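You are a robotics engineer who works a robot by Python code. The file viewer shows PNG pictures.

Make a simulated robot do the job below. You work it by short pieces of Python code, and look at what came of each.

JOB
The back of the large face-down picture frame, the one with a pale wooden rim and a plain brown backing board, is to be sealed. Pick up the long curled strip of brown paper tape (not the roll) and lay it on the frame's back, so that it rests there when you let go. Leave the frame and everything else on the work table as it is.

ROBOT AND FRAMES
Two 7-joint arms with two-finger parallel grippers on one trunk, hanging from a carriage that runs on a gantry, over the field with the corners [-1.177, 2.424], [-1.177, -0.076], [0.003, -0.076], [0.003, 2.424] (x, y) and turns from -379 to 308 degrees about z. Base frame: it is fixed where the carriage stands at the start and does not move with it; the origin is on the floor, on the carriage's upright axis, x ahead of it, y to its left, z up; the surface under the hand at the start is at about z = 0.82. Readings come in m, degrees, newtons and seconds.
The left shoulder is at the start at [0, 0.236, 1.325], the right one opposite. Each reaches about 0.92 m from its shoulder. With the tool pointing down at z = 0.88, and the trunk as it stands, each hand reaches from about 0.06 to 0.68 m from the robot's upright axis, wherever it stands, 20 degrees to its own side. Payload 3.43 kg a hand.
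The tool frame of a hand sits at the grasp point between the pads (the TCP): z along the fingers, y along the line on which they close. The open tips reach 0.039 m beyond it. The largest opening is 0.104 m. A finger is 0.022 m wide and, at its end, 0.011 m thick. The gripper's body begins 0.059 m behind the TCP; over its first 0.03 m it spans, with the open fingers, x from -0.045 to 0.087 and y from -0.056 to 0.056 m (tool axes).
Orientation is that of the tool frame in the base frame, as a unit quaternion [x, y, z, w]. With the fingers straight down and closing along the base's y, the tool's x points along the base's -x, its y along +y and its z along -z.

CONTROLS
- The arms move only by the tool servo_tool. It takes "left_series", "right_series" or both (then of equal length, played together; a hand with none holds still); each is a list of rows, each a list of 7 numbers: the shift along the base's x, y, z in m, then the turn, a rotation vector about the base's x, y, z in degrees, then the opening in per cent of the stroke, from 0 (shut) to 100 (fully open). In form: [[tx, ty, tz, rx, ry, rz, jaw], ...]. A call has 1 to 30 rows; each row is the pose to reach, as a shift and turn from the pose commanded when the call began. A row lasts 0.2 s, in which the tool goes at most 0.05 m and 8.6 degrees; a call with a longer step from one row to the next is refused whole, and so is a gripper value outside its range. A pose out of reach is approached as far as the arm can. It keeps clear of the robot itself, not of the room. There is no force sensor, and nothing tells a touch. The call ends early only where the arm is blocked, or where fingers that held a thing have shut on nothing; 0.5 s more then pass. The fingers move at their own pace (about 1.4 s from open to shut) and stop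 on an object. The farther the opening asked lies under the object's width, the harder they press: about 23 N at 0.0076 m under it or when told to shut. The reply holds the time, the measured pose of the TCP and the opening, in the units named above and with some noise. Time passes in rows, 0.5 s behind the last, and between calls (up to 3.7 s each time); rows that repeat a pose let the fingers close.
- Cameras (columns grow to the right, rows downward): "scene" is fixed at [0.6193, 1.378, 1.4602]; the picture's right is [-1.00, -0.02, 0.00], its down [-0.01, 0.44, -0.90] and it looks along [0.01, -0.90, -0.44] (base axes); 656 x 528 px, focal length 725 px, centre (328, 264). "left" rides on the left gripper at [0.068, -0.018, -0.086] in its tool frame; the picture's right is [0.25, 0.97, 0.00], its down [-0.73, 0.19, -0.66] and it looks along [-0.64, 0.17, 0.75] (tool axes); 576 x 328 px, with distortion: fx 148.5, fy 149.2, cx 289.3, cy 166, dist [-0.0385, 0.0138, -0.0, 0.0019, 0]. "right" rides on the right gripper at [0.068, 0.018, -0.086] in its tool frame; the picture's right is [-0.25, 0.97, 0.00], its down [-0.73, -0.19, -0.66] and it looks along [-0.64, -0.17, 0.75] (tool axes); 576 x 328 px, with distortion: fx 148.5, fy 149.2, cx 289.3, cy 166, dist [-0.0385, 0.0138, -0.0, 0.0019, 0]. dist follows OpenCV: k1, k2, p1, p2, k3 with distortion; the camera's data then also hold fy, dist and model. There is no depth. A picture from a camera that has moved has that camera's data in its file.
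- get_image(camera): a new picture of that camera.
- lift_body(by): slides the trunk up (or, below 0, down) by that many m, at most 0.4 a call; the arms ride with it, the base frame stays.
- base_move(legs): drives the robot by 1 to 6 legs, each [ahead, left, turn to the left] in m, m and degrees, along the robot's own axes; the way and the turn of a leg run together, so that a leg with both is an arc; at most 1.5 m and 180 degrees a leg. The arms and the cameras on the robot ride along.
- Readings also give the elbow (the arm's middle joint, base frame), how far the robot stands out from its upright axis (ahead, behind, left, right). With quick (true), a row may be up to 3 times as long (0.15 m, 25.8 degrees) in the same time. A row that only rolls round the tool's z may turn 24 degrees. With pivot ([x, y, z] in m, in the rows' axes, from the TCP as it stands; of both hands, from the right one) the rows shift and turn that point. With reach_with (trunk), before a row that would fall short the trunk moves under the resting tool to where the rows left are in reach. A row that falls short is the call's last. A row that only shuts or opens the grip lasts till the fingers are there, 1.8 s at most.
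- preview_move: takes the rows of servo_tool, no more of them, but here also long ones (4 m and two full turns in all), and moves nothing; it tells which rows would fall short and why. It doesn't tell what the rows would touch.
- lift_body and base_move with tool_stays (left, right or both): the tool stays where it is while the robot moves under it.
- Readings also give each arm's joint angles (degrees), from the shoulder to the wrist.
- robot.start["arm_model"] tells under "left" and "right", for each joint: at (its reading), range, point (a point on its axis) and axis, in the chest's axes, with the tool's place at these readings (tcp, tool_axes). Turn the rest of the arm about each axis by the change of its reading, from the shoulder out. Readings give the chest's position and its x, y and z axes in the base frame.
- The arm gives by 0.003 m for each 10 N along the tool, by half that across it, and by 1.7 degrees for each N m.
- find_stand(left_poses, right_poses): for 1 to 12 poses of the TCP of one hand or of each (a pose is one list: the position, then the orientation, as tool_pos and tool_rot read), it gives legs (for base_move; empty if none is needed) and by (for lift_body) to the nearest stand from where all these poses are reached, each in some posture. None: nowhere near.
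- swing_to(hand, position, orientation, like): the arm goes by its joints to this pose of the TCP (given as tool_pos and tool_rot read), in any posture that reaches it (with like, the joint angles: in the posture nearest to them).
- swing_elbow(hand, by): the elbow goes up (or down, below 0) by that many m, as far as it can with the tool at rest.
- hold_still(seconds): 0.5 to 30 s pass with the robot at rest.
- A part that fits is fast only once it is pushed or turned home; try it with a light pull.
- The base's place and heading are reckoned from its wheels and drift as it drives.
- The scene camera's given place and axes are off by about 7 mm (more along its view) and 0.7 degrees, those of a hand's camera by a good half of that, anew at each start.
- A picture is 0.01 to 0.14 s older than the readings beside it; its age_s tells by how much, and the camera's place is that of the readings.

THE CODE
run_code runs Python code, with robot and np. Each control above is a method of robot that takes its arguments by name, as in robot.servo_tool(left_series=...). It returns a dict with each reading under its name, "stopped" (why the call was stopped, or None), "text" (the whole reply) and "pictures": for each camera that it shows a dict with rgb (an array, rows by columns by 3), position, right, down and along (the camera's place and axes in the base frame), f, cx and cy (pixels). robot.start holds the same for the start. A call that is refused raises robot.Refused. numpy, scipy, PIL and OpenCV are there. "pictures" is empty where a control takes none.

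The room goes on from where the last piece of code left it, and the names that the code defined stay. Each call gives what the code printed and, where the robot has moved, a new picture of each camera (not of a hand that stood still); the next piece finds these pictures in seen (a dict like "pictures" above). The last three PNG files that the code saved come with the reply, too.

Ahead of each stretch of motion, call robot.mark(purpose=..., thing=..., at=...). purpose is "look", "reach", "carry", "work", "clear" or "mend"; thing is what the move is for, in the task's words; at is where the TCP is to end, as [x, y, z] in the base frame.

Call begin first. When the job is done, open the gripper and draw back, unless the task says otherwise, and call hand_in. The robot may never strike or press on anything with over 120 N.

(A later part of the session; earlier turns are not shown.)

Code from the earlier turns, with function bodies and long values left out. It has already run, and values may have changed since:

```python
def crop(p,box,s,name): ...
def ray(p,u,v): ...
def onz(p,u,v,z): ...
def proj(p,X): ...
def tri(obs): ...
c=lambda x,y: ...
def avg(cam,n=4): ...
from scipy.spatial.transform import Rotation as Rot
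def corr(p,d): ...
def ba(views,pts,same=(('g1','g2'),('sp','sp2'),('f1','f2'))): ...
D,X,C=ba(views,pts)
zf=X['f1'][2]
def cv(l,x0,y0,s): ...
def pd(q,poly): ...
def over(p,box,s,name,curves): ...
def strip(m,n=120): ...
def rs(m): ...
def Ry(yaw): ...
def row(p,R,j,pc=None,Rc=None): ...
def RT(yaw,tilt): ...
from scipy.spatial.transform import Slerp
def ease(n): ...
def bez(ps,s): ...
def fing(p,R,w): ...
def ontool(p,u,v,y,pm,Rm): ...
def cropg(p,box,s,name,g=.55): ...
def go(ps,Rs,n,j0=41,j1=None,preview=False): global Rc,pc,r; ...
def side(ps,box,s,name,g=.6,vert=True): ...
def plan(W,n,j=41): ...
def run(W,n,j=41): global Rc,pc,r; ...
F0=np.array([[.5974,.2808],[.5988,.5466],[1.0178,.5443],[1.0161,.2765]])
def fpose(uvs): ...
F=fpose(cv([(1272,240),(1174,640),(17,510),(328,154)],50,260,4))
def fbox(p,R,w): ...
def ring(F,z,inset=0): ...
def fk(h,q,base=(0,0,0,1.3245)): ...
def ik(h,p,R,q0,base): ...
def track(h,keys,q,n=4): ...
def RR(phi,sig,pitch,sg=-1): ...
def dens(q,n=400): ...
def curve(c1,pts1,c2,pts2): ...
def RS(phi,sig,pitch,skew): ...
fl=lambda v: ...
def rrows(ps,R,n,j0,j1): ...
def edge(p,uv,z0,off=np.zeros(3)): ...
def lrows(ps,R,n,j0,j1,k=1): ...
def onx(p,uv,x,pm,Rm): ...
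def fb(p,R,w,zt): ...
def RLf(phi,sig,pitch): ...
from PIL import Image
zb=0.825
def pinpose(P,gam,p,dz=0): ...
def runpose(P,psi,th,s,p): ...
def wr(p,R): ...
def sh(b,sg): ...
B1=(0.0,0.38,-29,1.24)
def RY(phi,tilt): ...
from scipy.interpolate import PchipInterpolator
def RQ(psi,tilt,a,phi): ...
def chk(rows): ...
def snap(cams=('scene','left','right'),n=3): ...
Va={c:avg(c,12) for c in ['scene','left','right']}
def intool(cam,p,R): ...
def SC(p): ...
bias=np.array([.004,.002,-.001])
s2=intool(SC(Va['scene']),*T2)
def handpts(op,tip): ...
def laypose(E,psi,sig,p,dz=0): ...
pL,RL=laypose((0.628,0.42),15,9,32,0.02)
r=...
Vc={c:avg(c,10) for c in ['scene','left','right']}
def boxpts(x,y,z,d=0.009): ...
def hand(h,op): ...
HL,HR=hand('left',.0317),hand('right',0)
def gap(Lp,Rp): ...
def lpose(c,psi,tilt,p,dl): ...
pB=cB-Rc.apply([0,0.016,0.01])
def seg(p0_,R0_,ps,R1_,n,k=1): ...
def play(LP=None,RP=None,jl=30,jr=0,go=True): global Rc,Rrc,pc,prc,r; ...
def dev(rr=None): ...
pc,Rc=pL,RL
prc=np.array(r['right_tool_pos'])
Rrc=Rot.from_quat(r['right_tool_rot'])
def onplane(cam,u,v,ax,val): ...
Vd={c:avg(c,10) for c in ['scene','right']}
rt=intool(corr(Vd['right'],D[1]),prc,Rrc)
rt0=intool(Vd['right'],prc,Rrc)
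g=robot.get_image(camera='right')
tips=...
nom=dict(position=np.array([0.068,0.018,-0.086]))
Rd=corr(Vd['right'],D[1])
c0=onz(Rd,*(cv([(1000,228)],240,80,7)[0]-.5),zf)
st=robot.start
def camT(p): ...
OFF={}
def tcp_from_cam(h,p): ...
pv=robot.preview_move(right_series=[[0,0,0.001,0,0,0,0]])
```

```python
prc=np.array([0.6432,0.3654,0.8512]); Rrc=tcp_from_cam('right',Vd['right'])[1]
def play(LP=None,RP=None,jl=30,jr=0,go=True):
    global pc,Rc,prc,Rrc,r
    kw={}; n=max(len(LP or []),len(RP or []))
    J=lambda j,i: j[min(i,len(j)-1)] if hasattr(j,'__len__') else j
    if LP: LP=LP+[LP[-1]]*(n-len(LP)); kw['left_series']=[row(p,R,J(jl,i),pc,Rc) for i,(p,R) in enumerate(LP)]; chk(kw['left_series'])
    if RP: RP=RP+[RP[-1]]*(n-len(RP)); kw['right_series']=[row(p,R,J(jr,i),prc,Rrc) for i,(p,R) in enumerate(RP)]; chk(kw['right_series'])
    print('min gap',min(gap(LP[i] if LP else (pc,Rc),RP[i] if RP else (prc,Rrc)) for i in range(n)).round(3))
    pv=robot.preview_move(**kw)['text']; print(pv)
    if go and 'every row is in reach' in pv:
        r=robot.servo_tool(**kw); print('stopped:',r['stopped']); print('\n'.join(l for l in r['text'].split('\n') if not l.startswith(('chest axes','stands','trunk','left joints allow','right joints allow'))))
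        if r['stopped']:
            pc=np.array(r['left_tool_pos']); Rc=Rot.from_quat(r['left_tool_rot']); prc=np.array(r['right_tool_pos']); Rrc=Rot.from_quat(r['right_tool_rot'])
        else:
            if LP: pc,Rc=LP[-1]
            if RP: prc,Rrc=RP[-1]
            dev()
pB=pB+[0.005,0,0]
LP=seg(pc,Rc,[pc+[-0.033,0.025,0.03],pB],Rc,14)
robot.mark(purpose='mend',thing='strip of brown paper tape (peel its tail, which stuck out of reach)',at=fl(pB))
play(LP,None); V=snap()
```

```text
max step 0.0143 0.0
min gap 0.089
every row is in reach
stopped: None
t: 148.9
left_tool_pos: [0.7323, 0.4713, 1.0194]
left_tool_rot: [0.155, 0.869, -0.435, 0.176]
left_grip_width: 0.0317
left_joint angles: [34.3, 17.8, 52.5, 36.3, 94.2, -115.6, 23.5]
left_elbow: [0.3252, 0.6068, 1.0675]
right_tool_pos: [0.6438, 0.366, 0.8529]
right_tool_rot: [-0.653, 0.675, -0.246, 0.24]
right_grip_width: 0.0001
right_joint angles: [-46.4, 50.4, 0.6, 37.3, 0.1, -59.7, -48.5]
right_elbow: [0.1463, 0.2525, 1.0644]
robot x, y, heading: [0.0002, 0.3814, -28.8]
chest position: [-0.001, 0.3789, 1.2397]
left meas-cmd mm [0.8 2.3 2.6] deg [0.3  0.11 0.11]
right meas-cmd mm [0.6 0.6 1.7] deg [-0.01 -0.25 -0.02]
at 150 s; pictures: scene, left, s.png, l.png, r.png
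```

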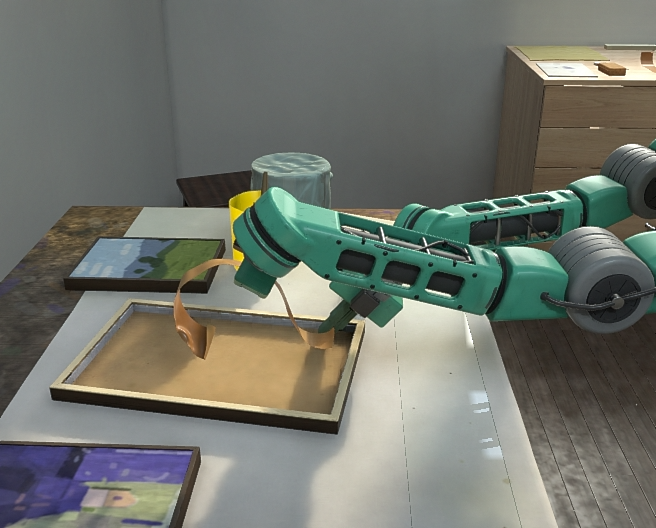

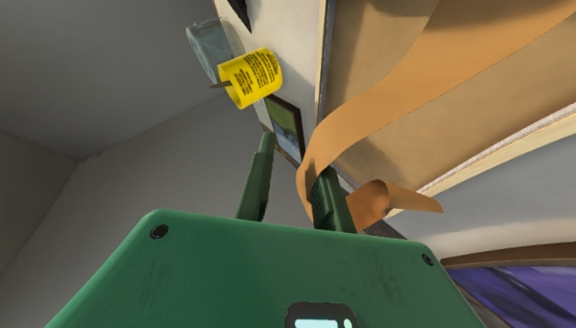

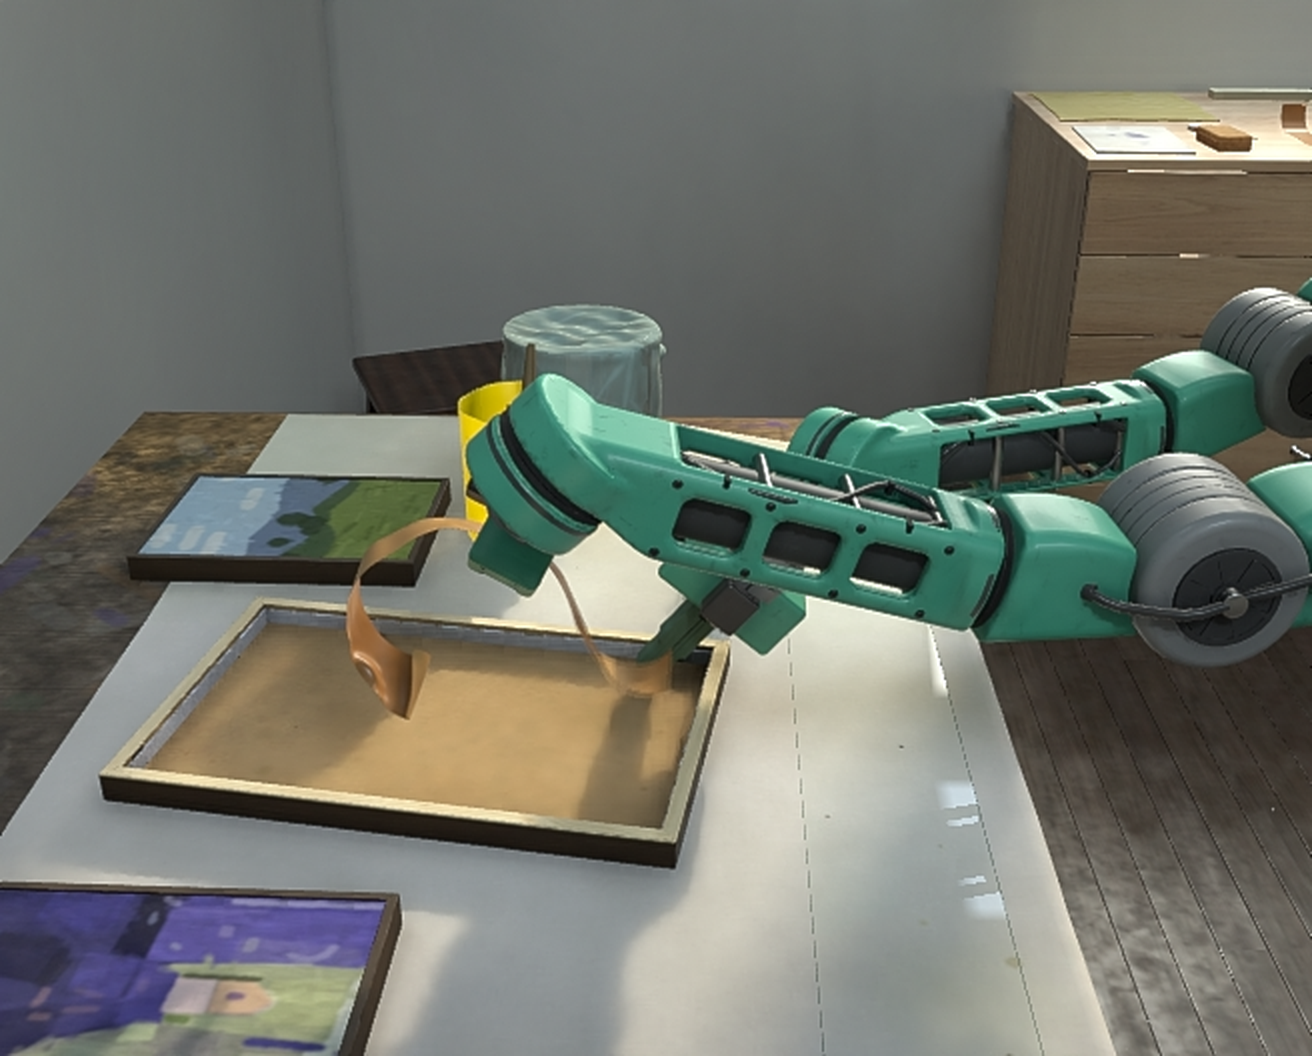

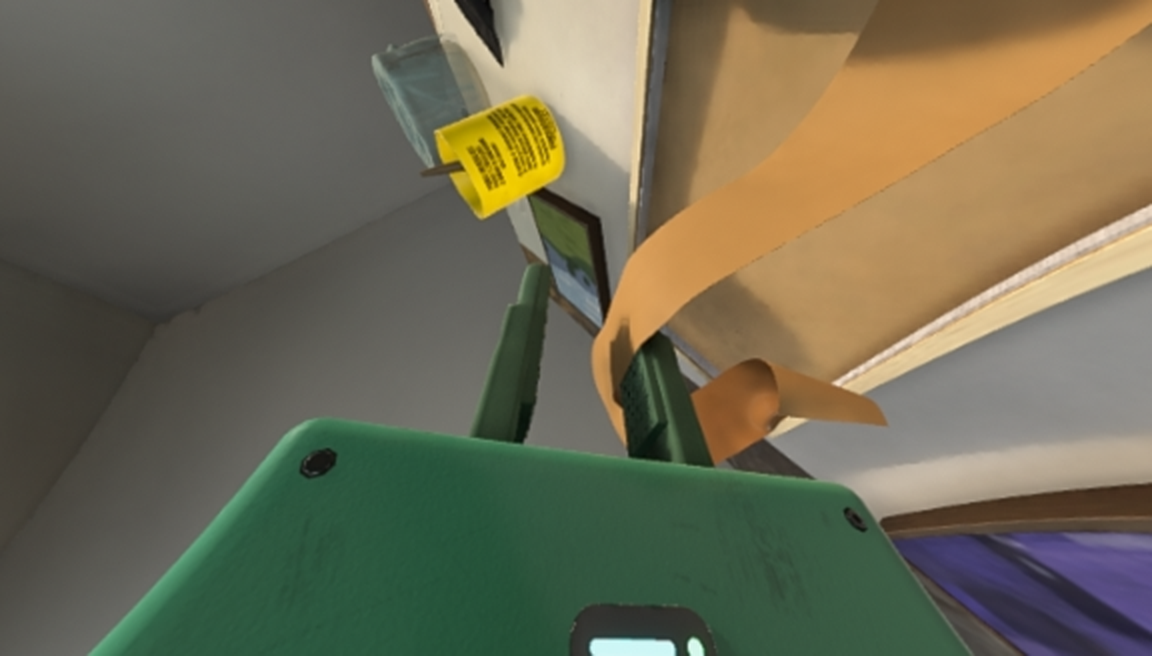

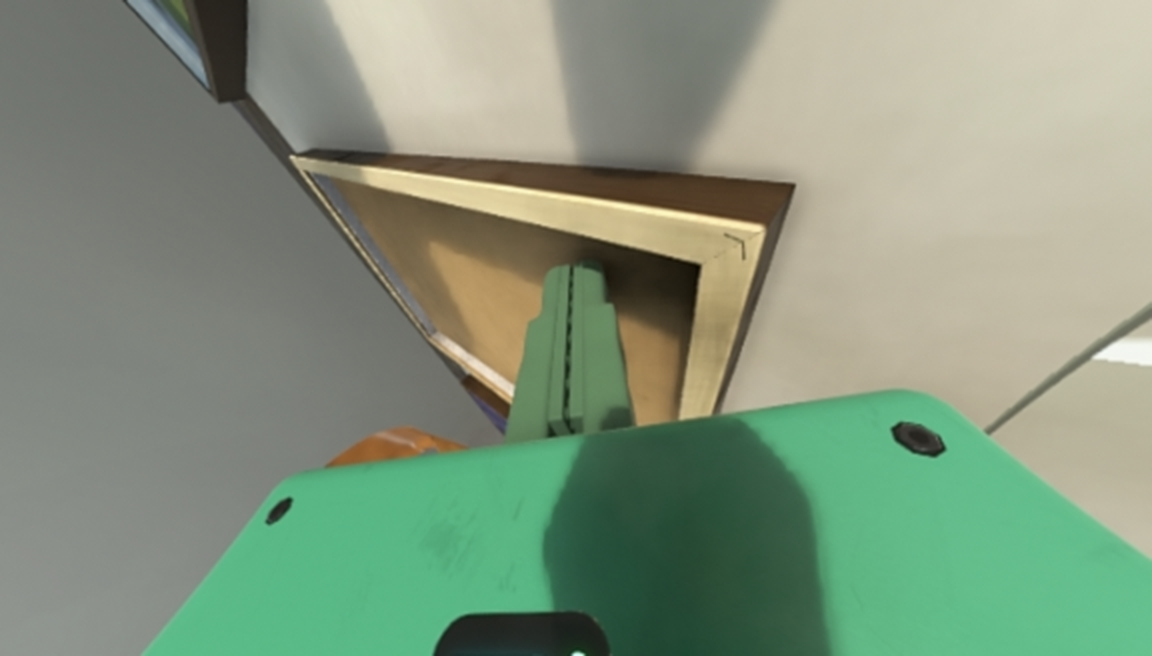

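```python
pc=pc+[0.0007,0.0018,0.0015]; prc=np.array([0.644,0.366,0.853]); Rrc=Rot.from_quat(r['right_tool_rot'])
Ve={c:avg(c,10) for c in ['scene','left']}
cropg(Ve['scene'],(260,270,380,370),10,'sz.png',0.9)
im=np.array(Image.fromarray(Ve['scene']['rgb']).crop((285,310,345,360)).resize((1080,900),Image.BICUBIC)).astype(float)
d=(im[...,0]-im[...,1])/(im.sum(2)+1); d=np.clip((d-0.04)/(0.16-0.04),0,1); Image.fromarray((d*255).astype(np.uint8)).save('d.png')
```

```text
at 150 s; pictures: sz.png, d.png
```

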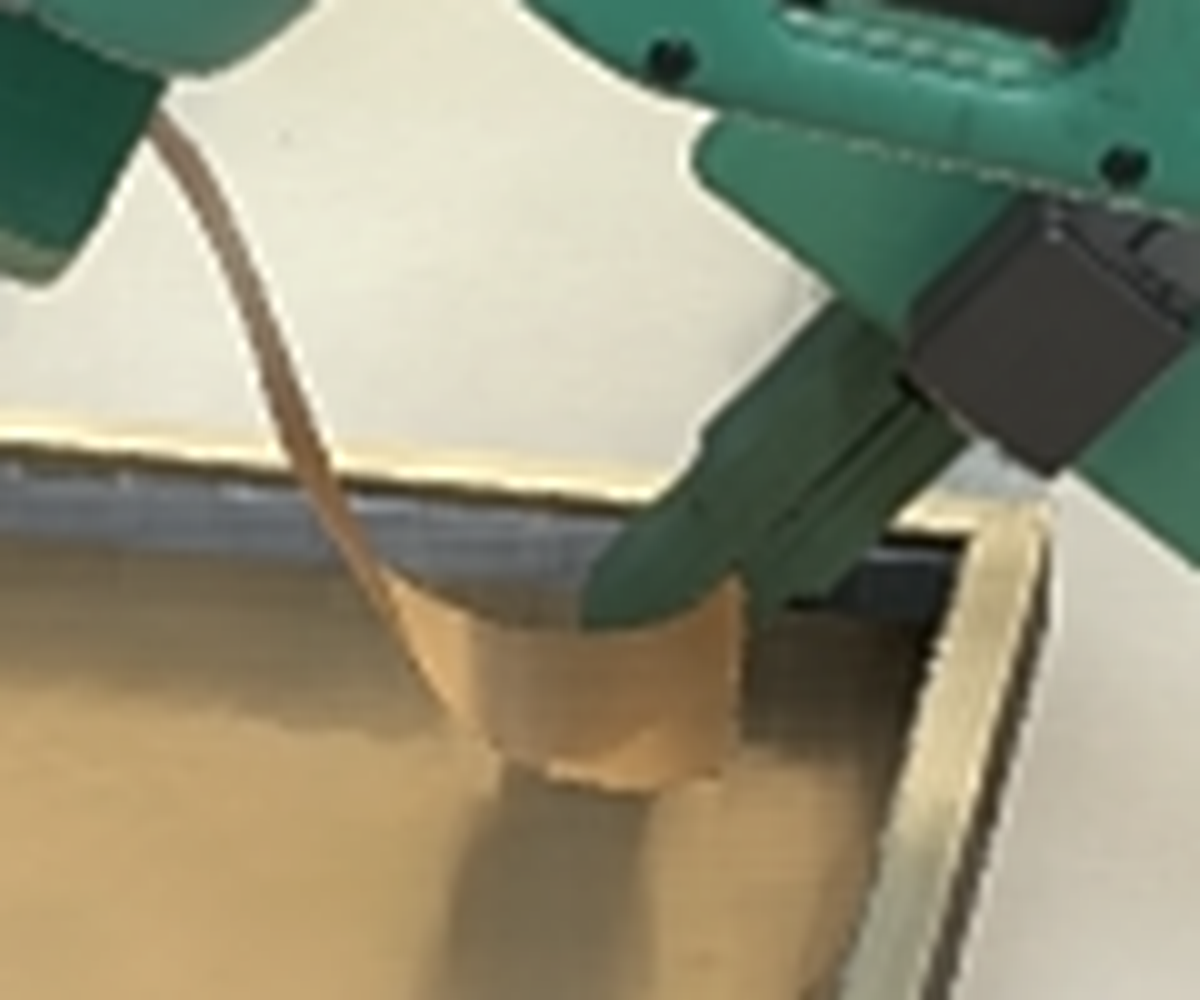

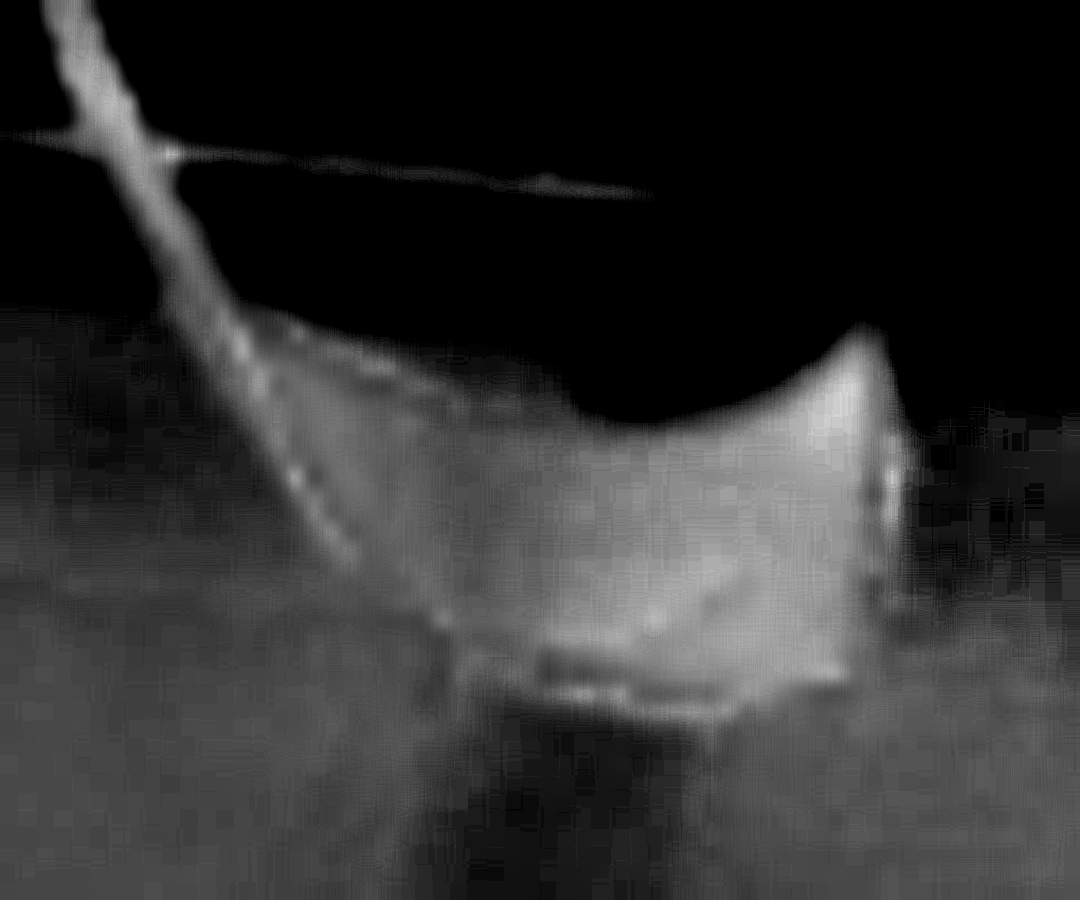

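```python
Se=SC(Ve['scene']); Le_=corr(Ve['left'],D[2])
def dens(l,n=200):
    l=np.array(l,float); s=np.r_[0,np.cumsum(np.linalg.norm(np.diff(l,axis=0),axis=1))]; u=np.linspace(0,s[-1],n); return np.stack([np.interp(u,s,l[:,0]),np.interp(u,s,l[:,1])],1)
def match(cA,A,cB,B):
    Bd=dens(B); out=[]
    for a in A:
        res=[tri([(cA,*a),(cB,*b)]) for b in Bd]; i=int(np.argmin([x[1][0] for x in res])); out.append(np.r_[res[i][0],res[i][1][0],i])
    return np.array(out)
farS=cv([(165,105),(215,190),(265,310),(330,480),(385,570),(460,615),(560,632),(660,622),(740,572)],260,270,10)-.5
nearS=cv([(145,140),(200,230),(250,360),(310,500),(400,640),(480,745),(560,778),(660,792),(735,775)],260,270,10)-.5
farL=np.array([(700,198),(760,163),(810,112),(850,55),(875,8)])/2-.5; nearL=np.array([(700,293),(800,238),(900,185),(1000,122),(1100,62),(1145,30)])/2-.5
A_=match(Le_,farL,Se,farS); B_=match(Le_,nearL,Se,nearS); print(A_); print(B_)
print(Rc.inv().apply(A_[:,:3]-pc-bias/2)); print(Rc.inv().apply(B_[:,:3]-pc-bias/2))
se=intool(Se,pc+bias,Rc)
for zt in (0.04,0.03): print('far',[Rc.apply(onplane(se,*u,2,zt))+pc for u in farS[-3:]])
for zt in (-0.005,-0.015): print('near',[Rc.apply(onplane(se,*u,2,zt))+pc for u in nearS[-3:]])
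print('hook corner',tri([(Se,204,358.5),(Le_,443,212.5)]))
```

```text
[[  0.7086   0.4707   0.9534   0.      49.    ]
 [  0.7001   0.4813   0.9353   0.0001  84.    ]
 [  0.6897   0.4844   0.9169   0.     116.    ]
 [  0.6763   0.4879   0.9117   0.0001 139.    ]
 [  0.6673   0.4888   0.9107   0.     153.    ]]
[[  0.7171   0.4991   0.9863   0.      13.    ]
 [  0.7044   0.512    0.9617   0.0001  59.    ]
 [  0.6936   0.5229   0.9444   0.0001  94.    ]
 [  0.6839   0.5296   0.9318   0.     120.    ]
 [  0.6773   0.5341   0.9249   0.     136.    ]
 [  0.6748   0.535    0.9218   0.0001 142.    ]]
[[0.0512 0.0338 0.0324]
 [0.0679 0.049  0.0323]
 [0.0857 0.0593 0.0381]
 [0.1003 0.0592 0.0359]
 [0.1089 0.0566 0.0342]]
[[ 0.0323  0.0303 -0.0076]
 [ 0.056   0.0497 -0.0067]
 [ 0.0746  0.0635 -0.0078]
 [ 0.0895  0.072  -0.0079]
 [ 0.0989  0.0766 -0.0089]
 [ 0.1027  0.0783 -0.0083]]
far [array([0.6616, 0.4819, 0.9083]), array([0.6473, 0.4788, 0.9084]), array([0.6359, 0.4729, 0.9135])]
far [array([0.6612, 0.4905, 0.9136]), array([0.647 , 0.4874, 0.9137]), array([0.6357, 0.4816, 0.9187])]
near [array([0.6592, 0.5317, 0.9155]), array([0.6454, 0.5306, 0.9128]), array([0.6352, 0.5277, 0.914 ])]
near [array([0.6587, 0.5402, 0.921 ]), array([0.6451, 0.5391, 0.9183]), array([0.6349, 0.5362, 0.9194])]
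hook corner (array([0.8112, 0.5692, 0.9171]), [np.float64(0.0005981425526909053), np.float64(0.0005981425526906045)])
at 150 s; pictures: none, as the robot has not moved
```

```python
def pinpose(P,gam,p,dz=0):
    R=RR(-90+gam,0,p,1); return np.array([P[0],P[1],zb+dz])-R.apply([0,0.011,0.027]),R
dy=np.cumsum([2,4,4,3,2.5,2.5,3,4,5,6,6,6,5,4,3,2])/1000
RP=[(prc+[0.004*max(0,(d-0.014)/0.048),-d,min(0.004,0.002*(i+1))],Rrc) for i,d in enumerate(dy)]
pH=np.array([0.721,0.362,0.957])
LP=seg(pc,Rc,[pH+[0.005,0.03,0.055],pH],Rc,16)
robot.mark(purpose='mend',thing='picture frame (slide it back to its place)',at=fl(RP[-1][0]))
play(LP,RP); V=snap()
```

```text
max step 0.0119 0.0
max step 0.006 0.0
min gap 0.052
every row is in reach
stopped: None
t: 153.5
left_tool_pos: [0.7207, 0.3609, 0.9558]
left_tool_rot: [0.155, 0.869, -0.435, 0.176]
left_grip_width: 0.0317
left_joint angles: [23.4, 13.3, 48.2, 39.8, 83.6, -99.4, 17.4]
left_elbow: [0.309, 0.5678, 1.0373]
right_tool_pos: [0.6475, 0.305, 0.8576]
right_tool_rot: [-0.653, 0.675, -0.245, 0.241]
right_grip_width: 0.0001
right_joint angles: [-40.9, 44.5, 4.1, 43.3, 5.8, -62.3, -55.4]
right_elbow: [0.1411, 0.2271, 1.0464]
robot x, y, heading: [0.0002, 0.3814, -28.8]
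chest position: [-0.0012, 0.3791, 1.2397]
left meas-cmd mm [-0.3 -1.1 -1.2] deg [0.3  0.11 0.11]
right meas-cmd mm [-0.5  1.   0.6] deg [ 0.15 -0.    0.06]
at 154 s; pictures: scene, right, left, s.png, l.png, r.png
```

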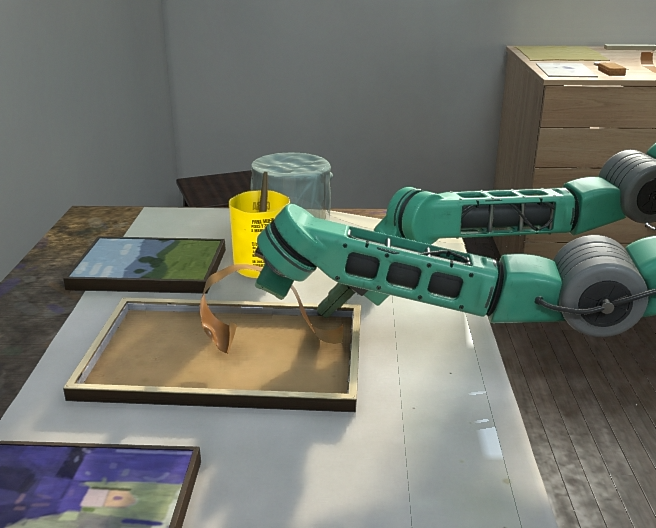

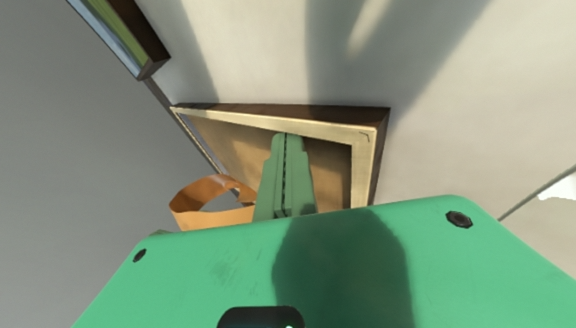

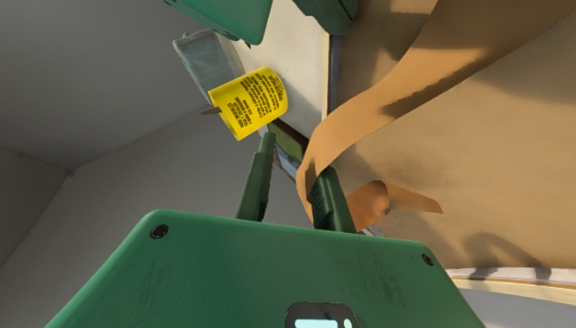

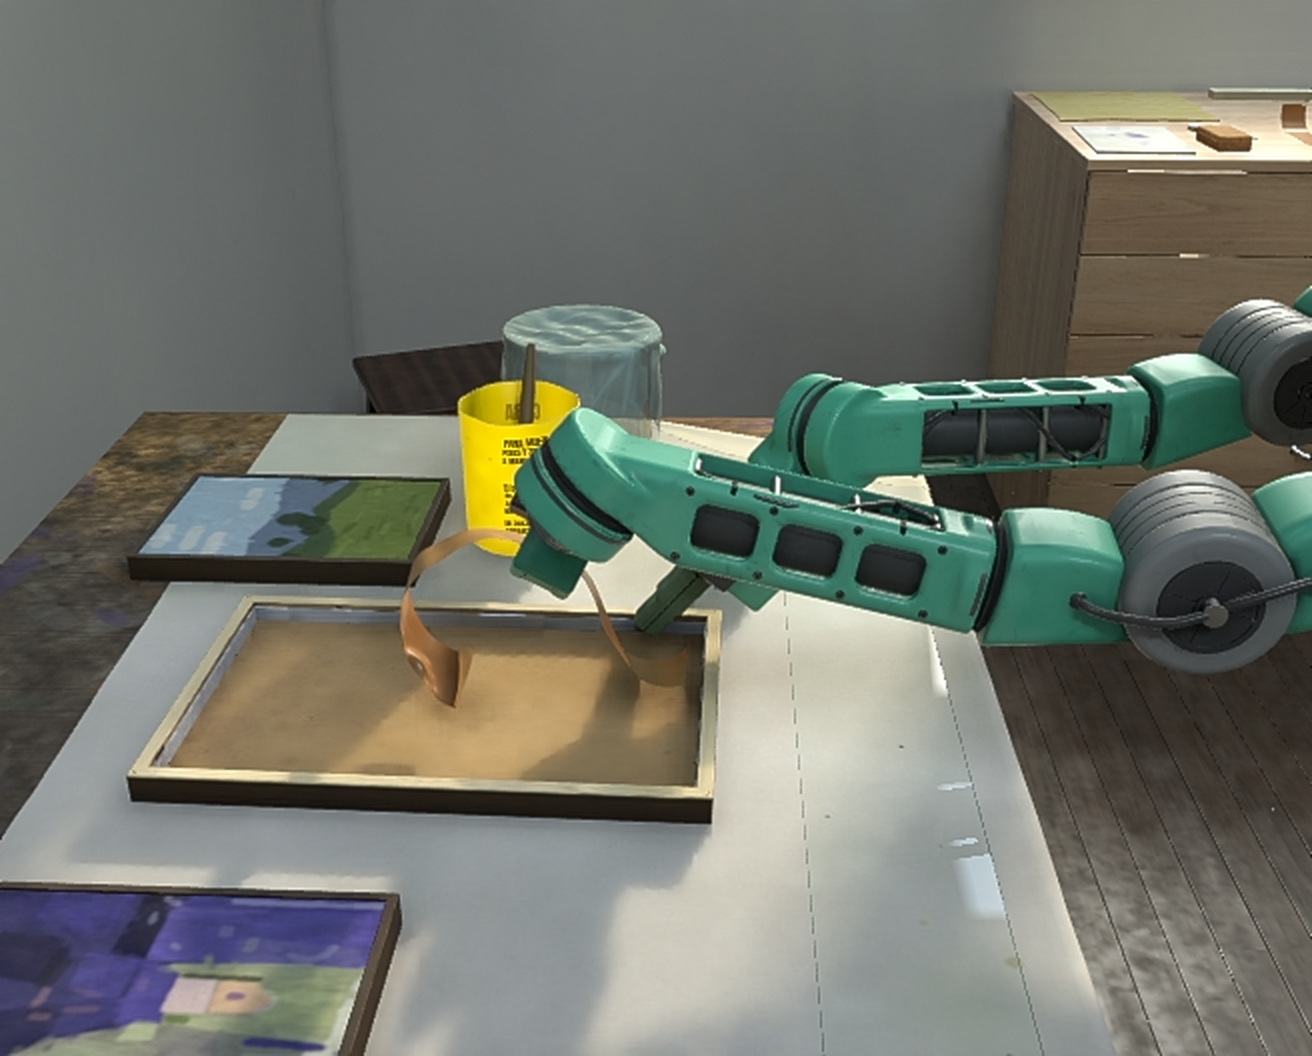

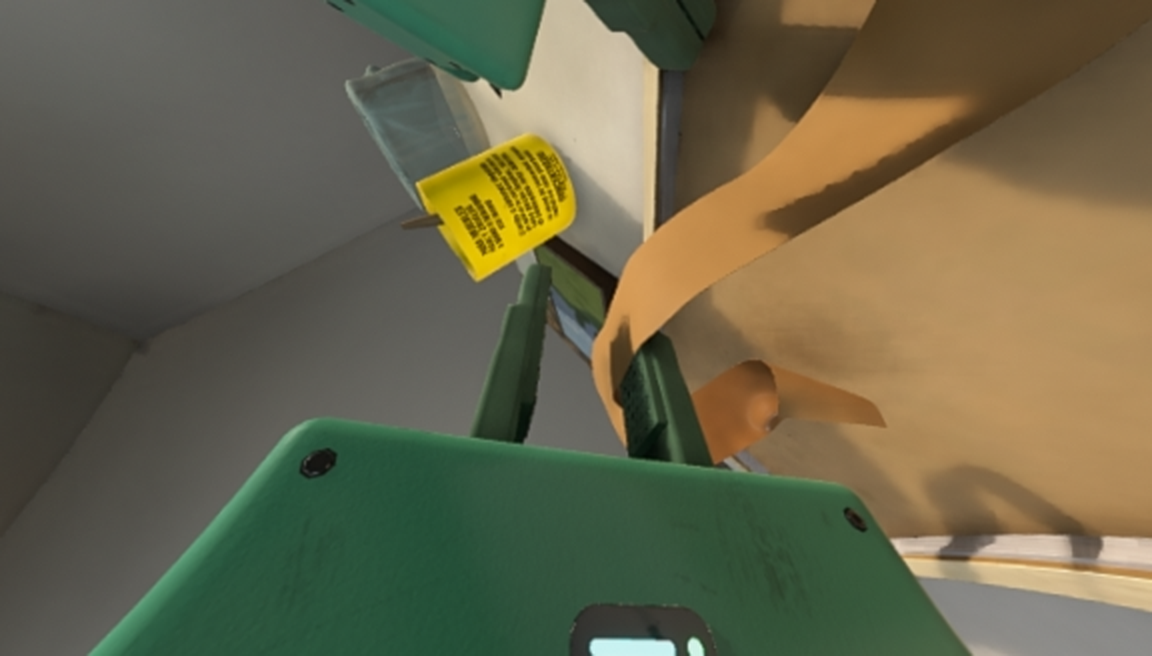

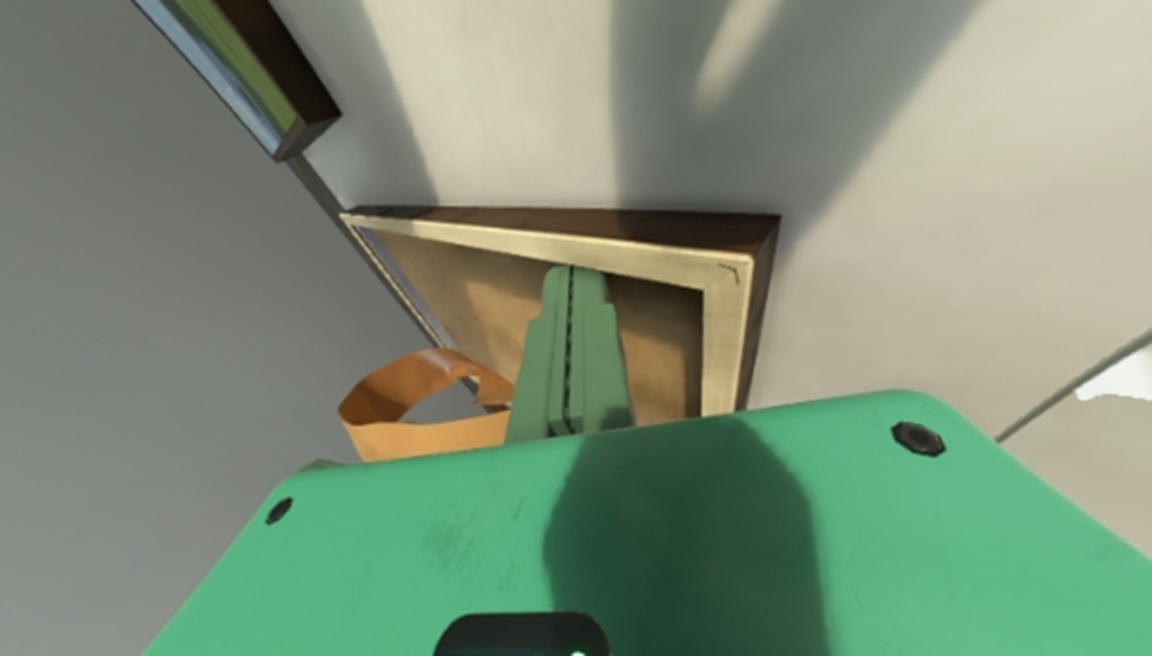

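```python
Vf={c:avg(c,8) for c in ['scene','left','right']}
Sf=SC(Vf['scene'])
F=fpose([(360.6,305.2),(356.6,397.5),(63.5,388.0),(122.2,298.0)])
over(Sf,(50,280,380,420),4,'sz.png',[ring(F0,zf)])
cropg(Sf,(270,285,370,365),12,'s2.png',0.7)
Rf=corr(Vf['right'],D[1]); print('inner corner (right cam)',onz(Rf,351.3,144.7,zf),onz(Rf,350.7,205,zf))
```

```text
[[0.5977 0.2851]
 [0.6054 0.548 ]
 [1.0244 0.5392]
 [1.0168 0.2729]] 
corner moves [0.0043 0.0067 0.0083 0.0037] centre [ 0.0035 -0.0008] turn -1.0789243730005005 sides [0.4192 0.2631 0.4191 0.2664]
inner corner (right cam) [0.6047 0.2947 0.8417] [0.6065 0.3563 0.8417]
at 154 s; pictures: sz.png, s2.png
```

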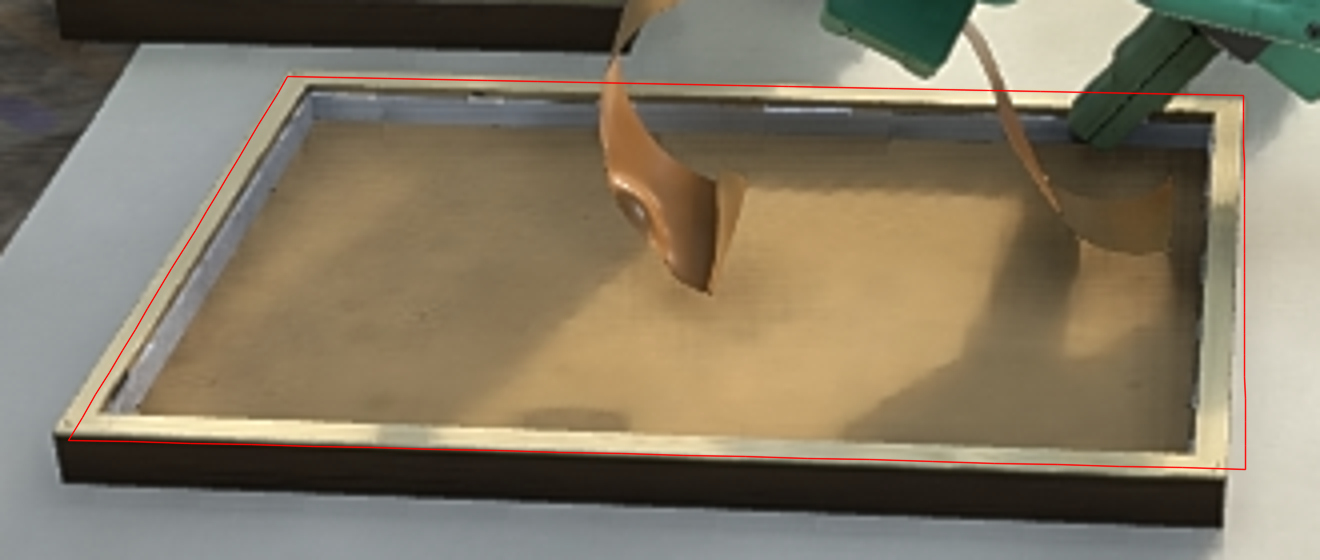

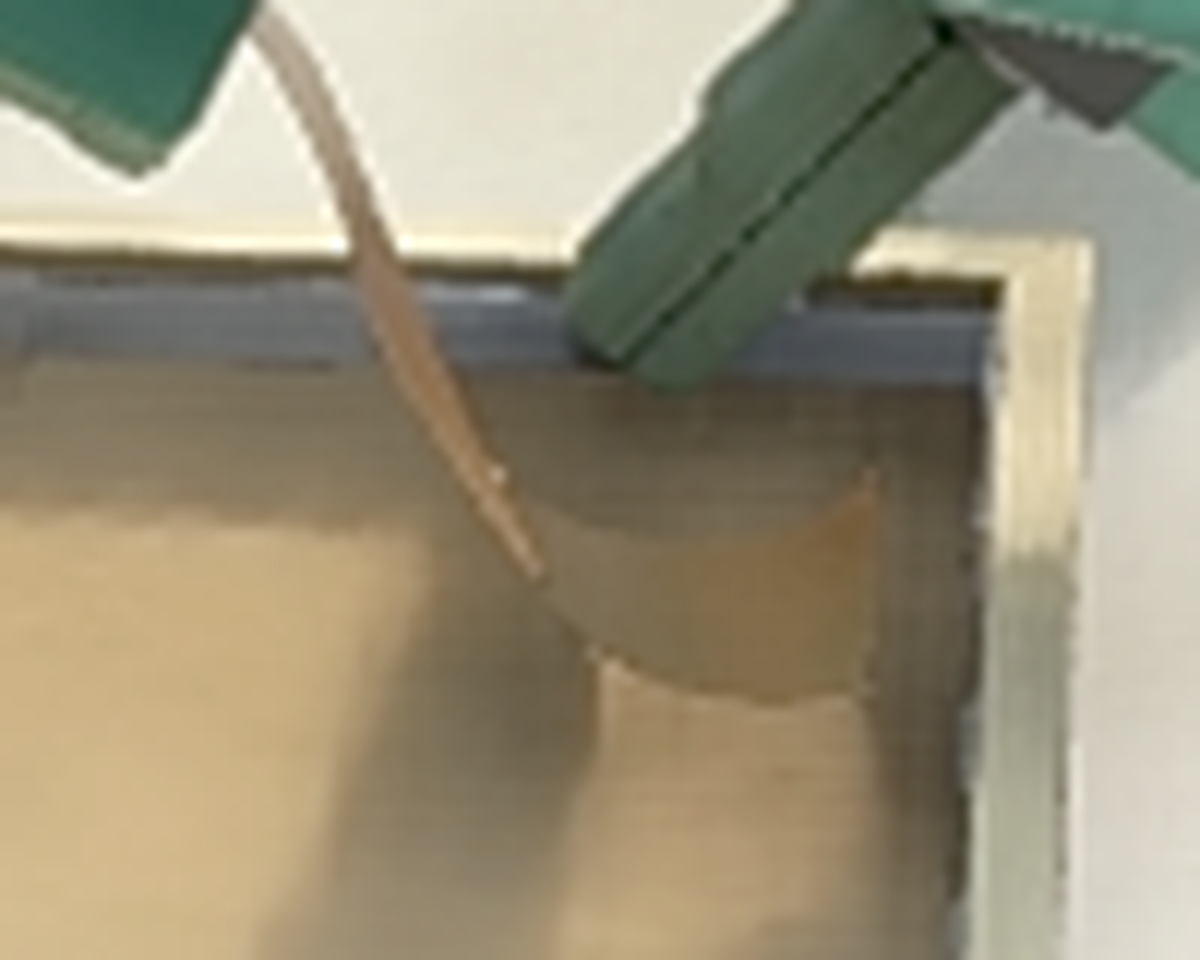

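```python
P=(0.653,0.398)
Rp=pinpose(P,12,48,0.012)
for dpsi,pD in [(-10,(0.763,0.402,0.888)),(-14,(0.763,0.402,0.888)),(-14,(0.765,0.41,0.888))]:
    RD=Rot.from_euler('z',dpsi,degrees=True)*Rc; pD=np.array(pD)
    print(gap((pD,RD),Rp),gap((pD,RD),pinpose(P,12,48,0)),np.linalg.norm(wr(pD,RD)-sh(B1,1)),np.linalg.norm(pD+RD.apply([0,.016,.01])-[0.622,0.395,zb]),(RD.apply(HL)+pD)[:,2].min())
print(np.linalg.norm(wr(*pinpose(P,12,48,0))-sh(B1,-1)))
pD=np.array([0.763,0.404,0.888]); RD=Rot.from_euler('z',-11,degrees=True)*Rc
K=np.array([[0,*pc,0],[1,*(pc-[0,0,.004]),0],[4,0.722,0.362,0.932,0],[7,0.737,0.378,0.908,.35],[10,0.757,0.398,0.891,.87],[12,*pD,1],[13,*pD,1]])
T=PchipInterpolator(K[:,0],K[:,1:])(np.arange(1,13)); sl=Slerp([0,1],Rot.concatenate([Rc,RD]))
LP=[(t[:3],sl(np.clip(t[3],0,1))) for t in T]
RP=[(prc,Rrc)]*6+seg(prc,Rrc,[prc+[-0.004,0.02,0.022],Rp[0]+[-0.004,-0.01,0.016],Rp[0]],Rp[1],11)
play(LP,RP,go=False)
```

```text
0.068883001424375 0.06463196585222834 0.6838081342997278 0.15665118610418752 0.8443588922214089
0.07397530757222927 0.07238791936032586 0.6955321948474315 0.156572231510285 0.8443588922214089
0.07374242273325197 0.07933721114113418 0.6973931262444776 0.1589803071401074 0.8443588922214089
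0.6857406149661744
max step 0.0122 2.19
max step 0.0157 1.9
min gap 0.049
every row is in reach
at 154 s; pictures: scene
```

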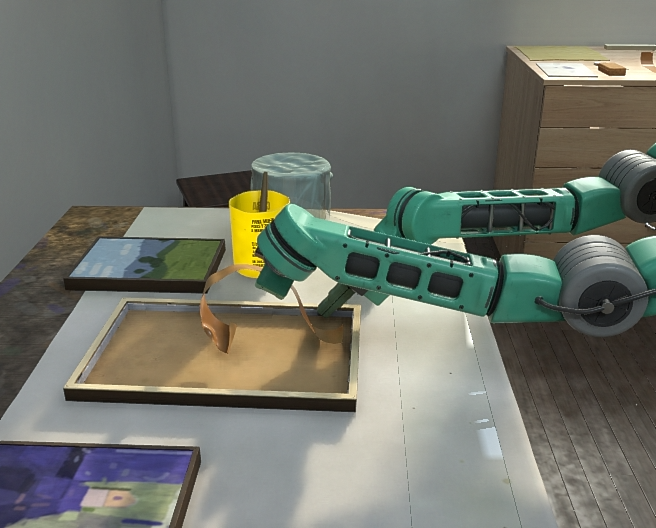

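```python
pD=np.array([0.762,0.397,0.888]); RD=Rot.from_euler('z',-8,degrees=True)*Rc
K=np.array([[0,*pc,0],[1,*(pc-[0,0,.004]),0],[4,0.722,0.362,0.932,0],[7,0.737,0.375,0.908,.35],[10,0.756,0.392,0.891,.87],[12,*pD,1],[13,*pD,1]])
T=PchipInterpolator(K[:,0],K[:,1:])(np.arange(1,13)); sl=Slerp([0,1],Rot.concatenate([Rc,RD]))
LP=[(t[:3],sl(np.clip(t[3],0,1))) for t in T]
robot.mark(purpose='carry',thing="strip of brown paper tape onto the frame's back",at=fl(pD))
play(LP,RP); V=snap()
```

```text
max step 0.0115 1.59
max step 0.0157 1.9
min gap 0.049
every row is in reach
stopped: None
t: 158.0
left_tool_pos: [0.7601, 0.3966, 0.8869]
left_tool_rot: [0.215, 0.856, -0.446, 0.148]
left_grip_width: 0.0317
left_joint angles: [27.5, 39.5, 24.5, 20.9, 87.1, -99.6, -3.1]
left_elbow: [0.3787, 0.5788, 1.0769]
right_tool_pos: [0.6417, 0.3967, 0.8634]
right_tool_rot: [0.725, -0.588, 0.226, -0.279]
right_grip_width: 0.0001
right_joint angles: [-46.2, 48.0, 2.8, 39.5, 9.9, -56.7, -67.2]
right_elbow: [0.1428, 0.2545, 1.0602]
robot x, y, heading: [0.0002, 0.3814, -28.8]
chest position: [-0.0013, 0.3789, 1.2397]
left meas-cmd mm [-1.9 -0.4 -1.1] deg [ 0.26 -0.2   0.28]
right meas-cmd mm [-1.6  0.8 -1. ] deg [ 0.04 -0.07 -0.08]
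at 158 s; pictures: scene, right, left, s.png, l.png, r.png
```

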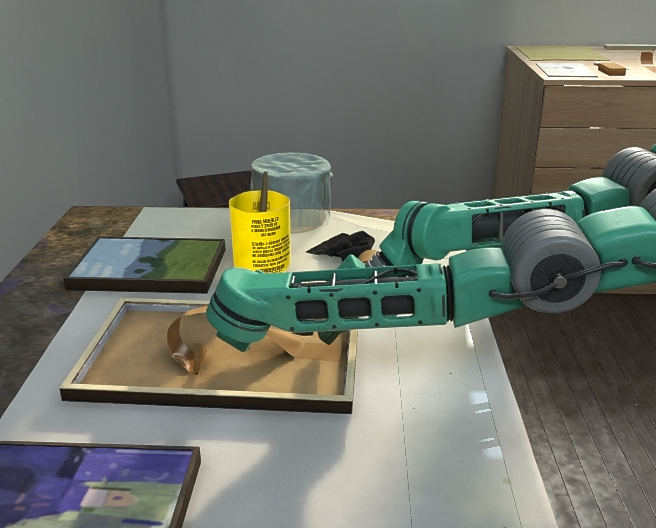

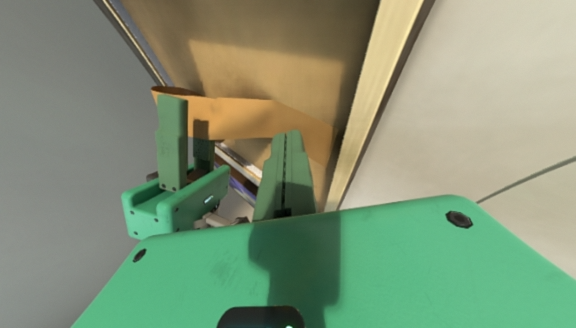

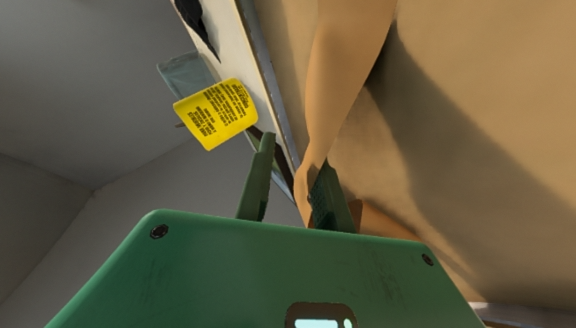

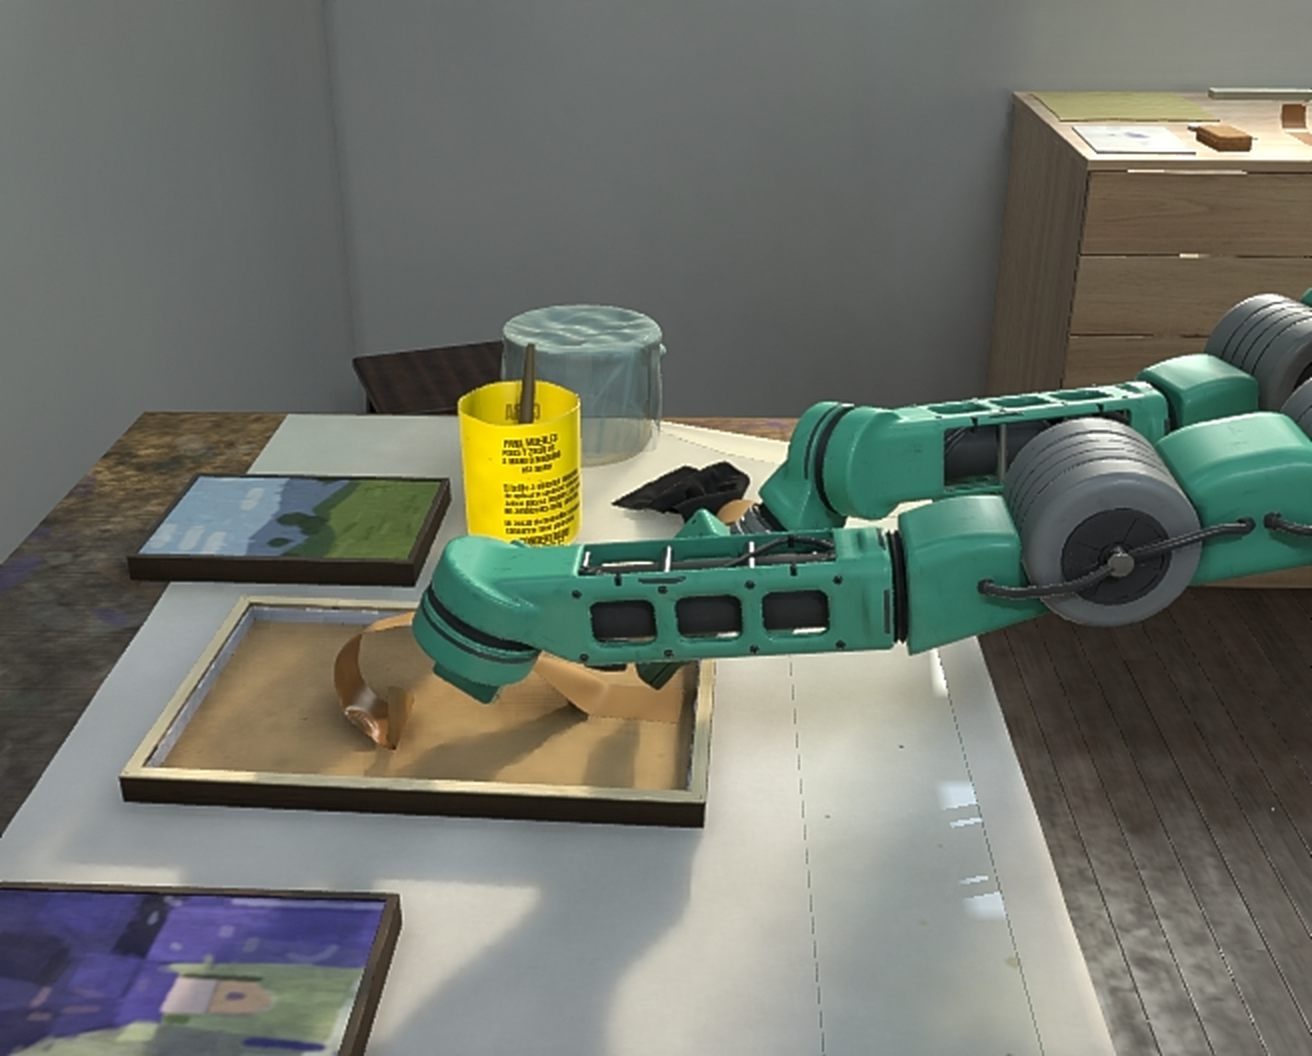

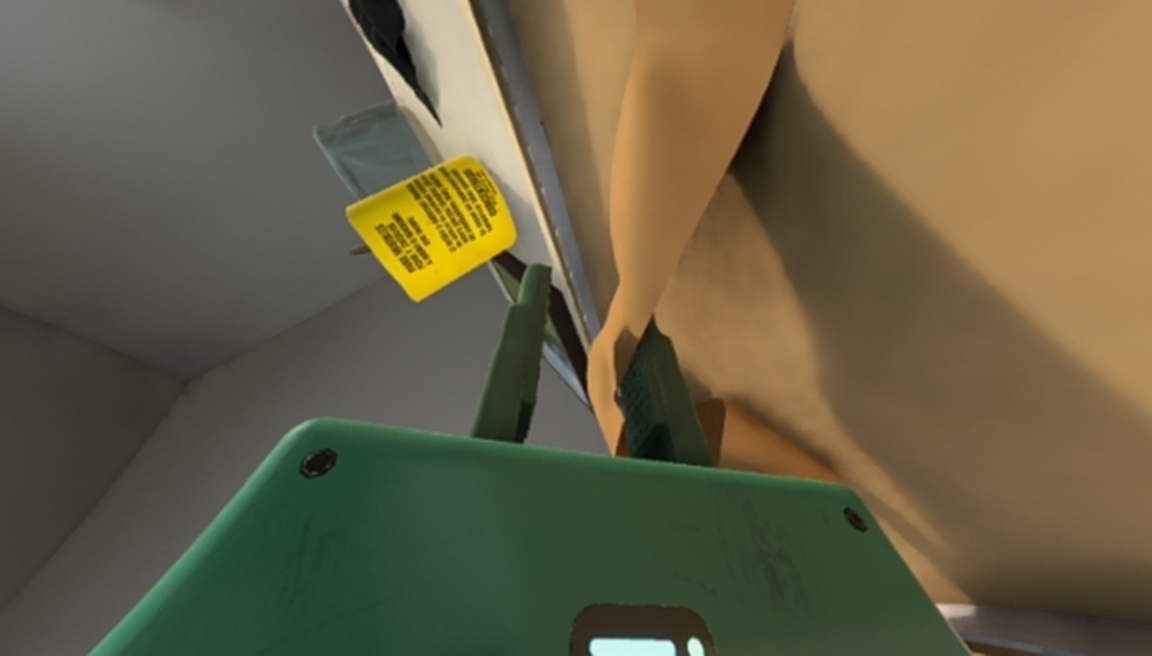

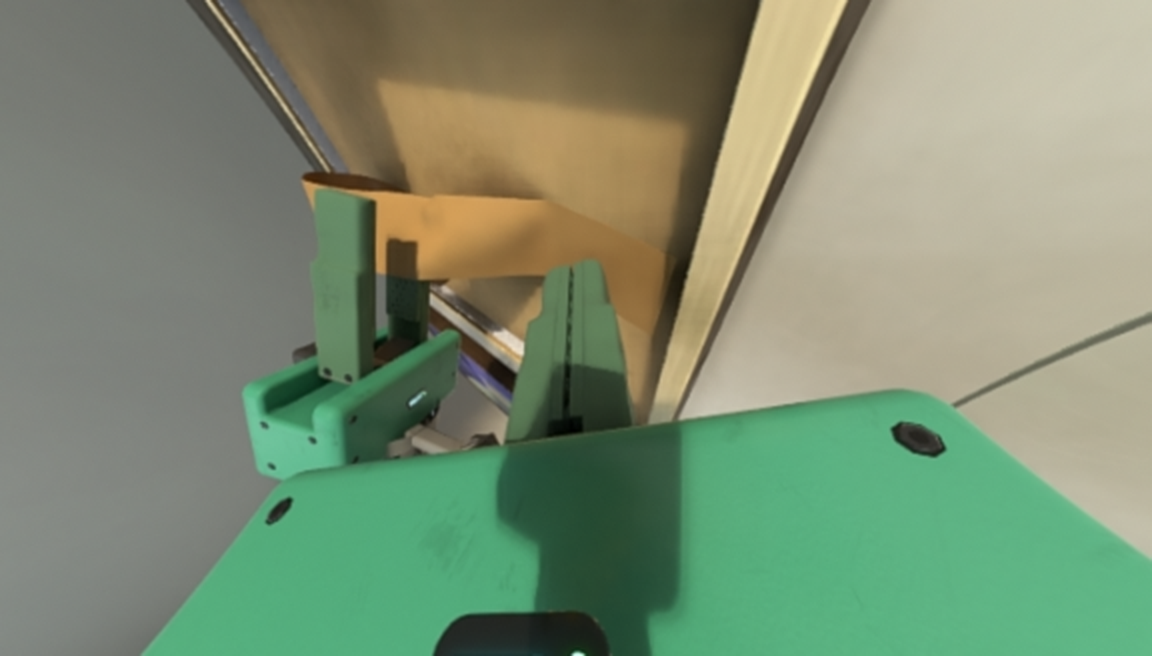

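```python
Vg={c:avg(c,8) for c in ['scene','left','right']}
Sg=SC(Vg['scene']); Rg=corr(Vg['right'],D[1]); Lg=corr(Vg['left'],D[2])
for uv in np.array([(668,254),(652,334),(548,199),(617,315)])/2-.5: print('tail (right cam)',onz(Rg,*uv,zb))
for uv in np.array([(759,0),(698,235),(648,422)])/2-.5: print('rim inner',onz(Rg,*uv,zf))
for uv in np.array([(705,797),(120,777),(240,596)])/2-.5: print('corner',onz(Sg,*uv,zf))
tipc=np.array([prc+Rrc.apply([x,0.011,0.027]) for x in(-.011,.011)]); print('tip edge',tipc, tcp_from_cam('right',Vg['right'])[0])
over(Sg,(260,315,370,385),11,'sz.png',[np.array([prc+bias+Rrc.apply([-.011,y,z]) for y,z in [(-.011,0),(-.011,.027),(.011,.027),(.011,0)]])])
cropg(Vg['right'],(140,70,360,230),6,'rz.png',0.8)
cropg(Vg['left'],(260,40,420,250),5,'lz.png',0.7)
```

```text
tail (right cam) [0.6267 0.3868 0.825 ]
tail (right cam) [0.6292 0.4351 0.825 ]
tail (right cam) [0.6894 0.3797 0.825 ]
tail (right cam) [0.6508 0.4341 0.825 ]
rim inner [0.6094 0.3219 0.8417]
rim inner [0.611  0.3651 0.8417]
rim inner [0.6164 0.492  0.8417]
corner [0.6118 0.5494 0.8417]
corner [1.0301 0.5394 0.8417]
corner [1.022  0.2712 0.8417]
tip edge [[0.6507 0.4088 0.837 ]
 [0.6553 0.3872 0.837 ]] [0.6419 0.396  0.8626]
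at 158 s; pictures: sz.png, rz.png, lz.png
```

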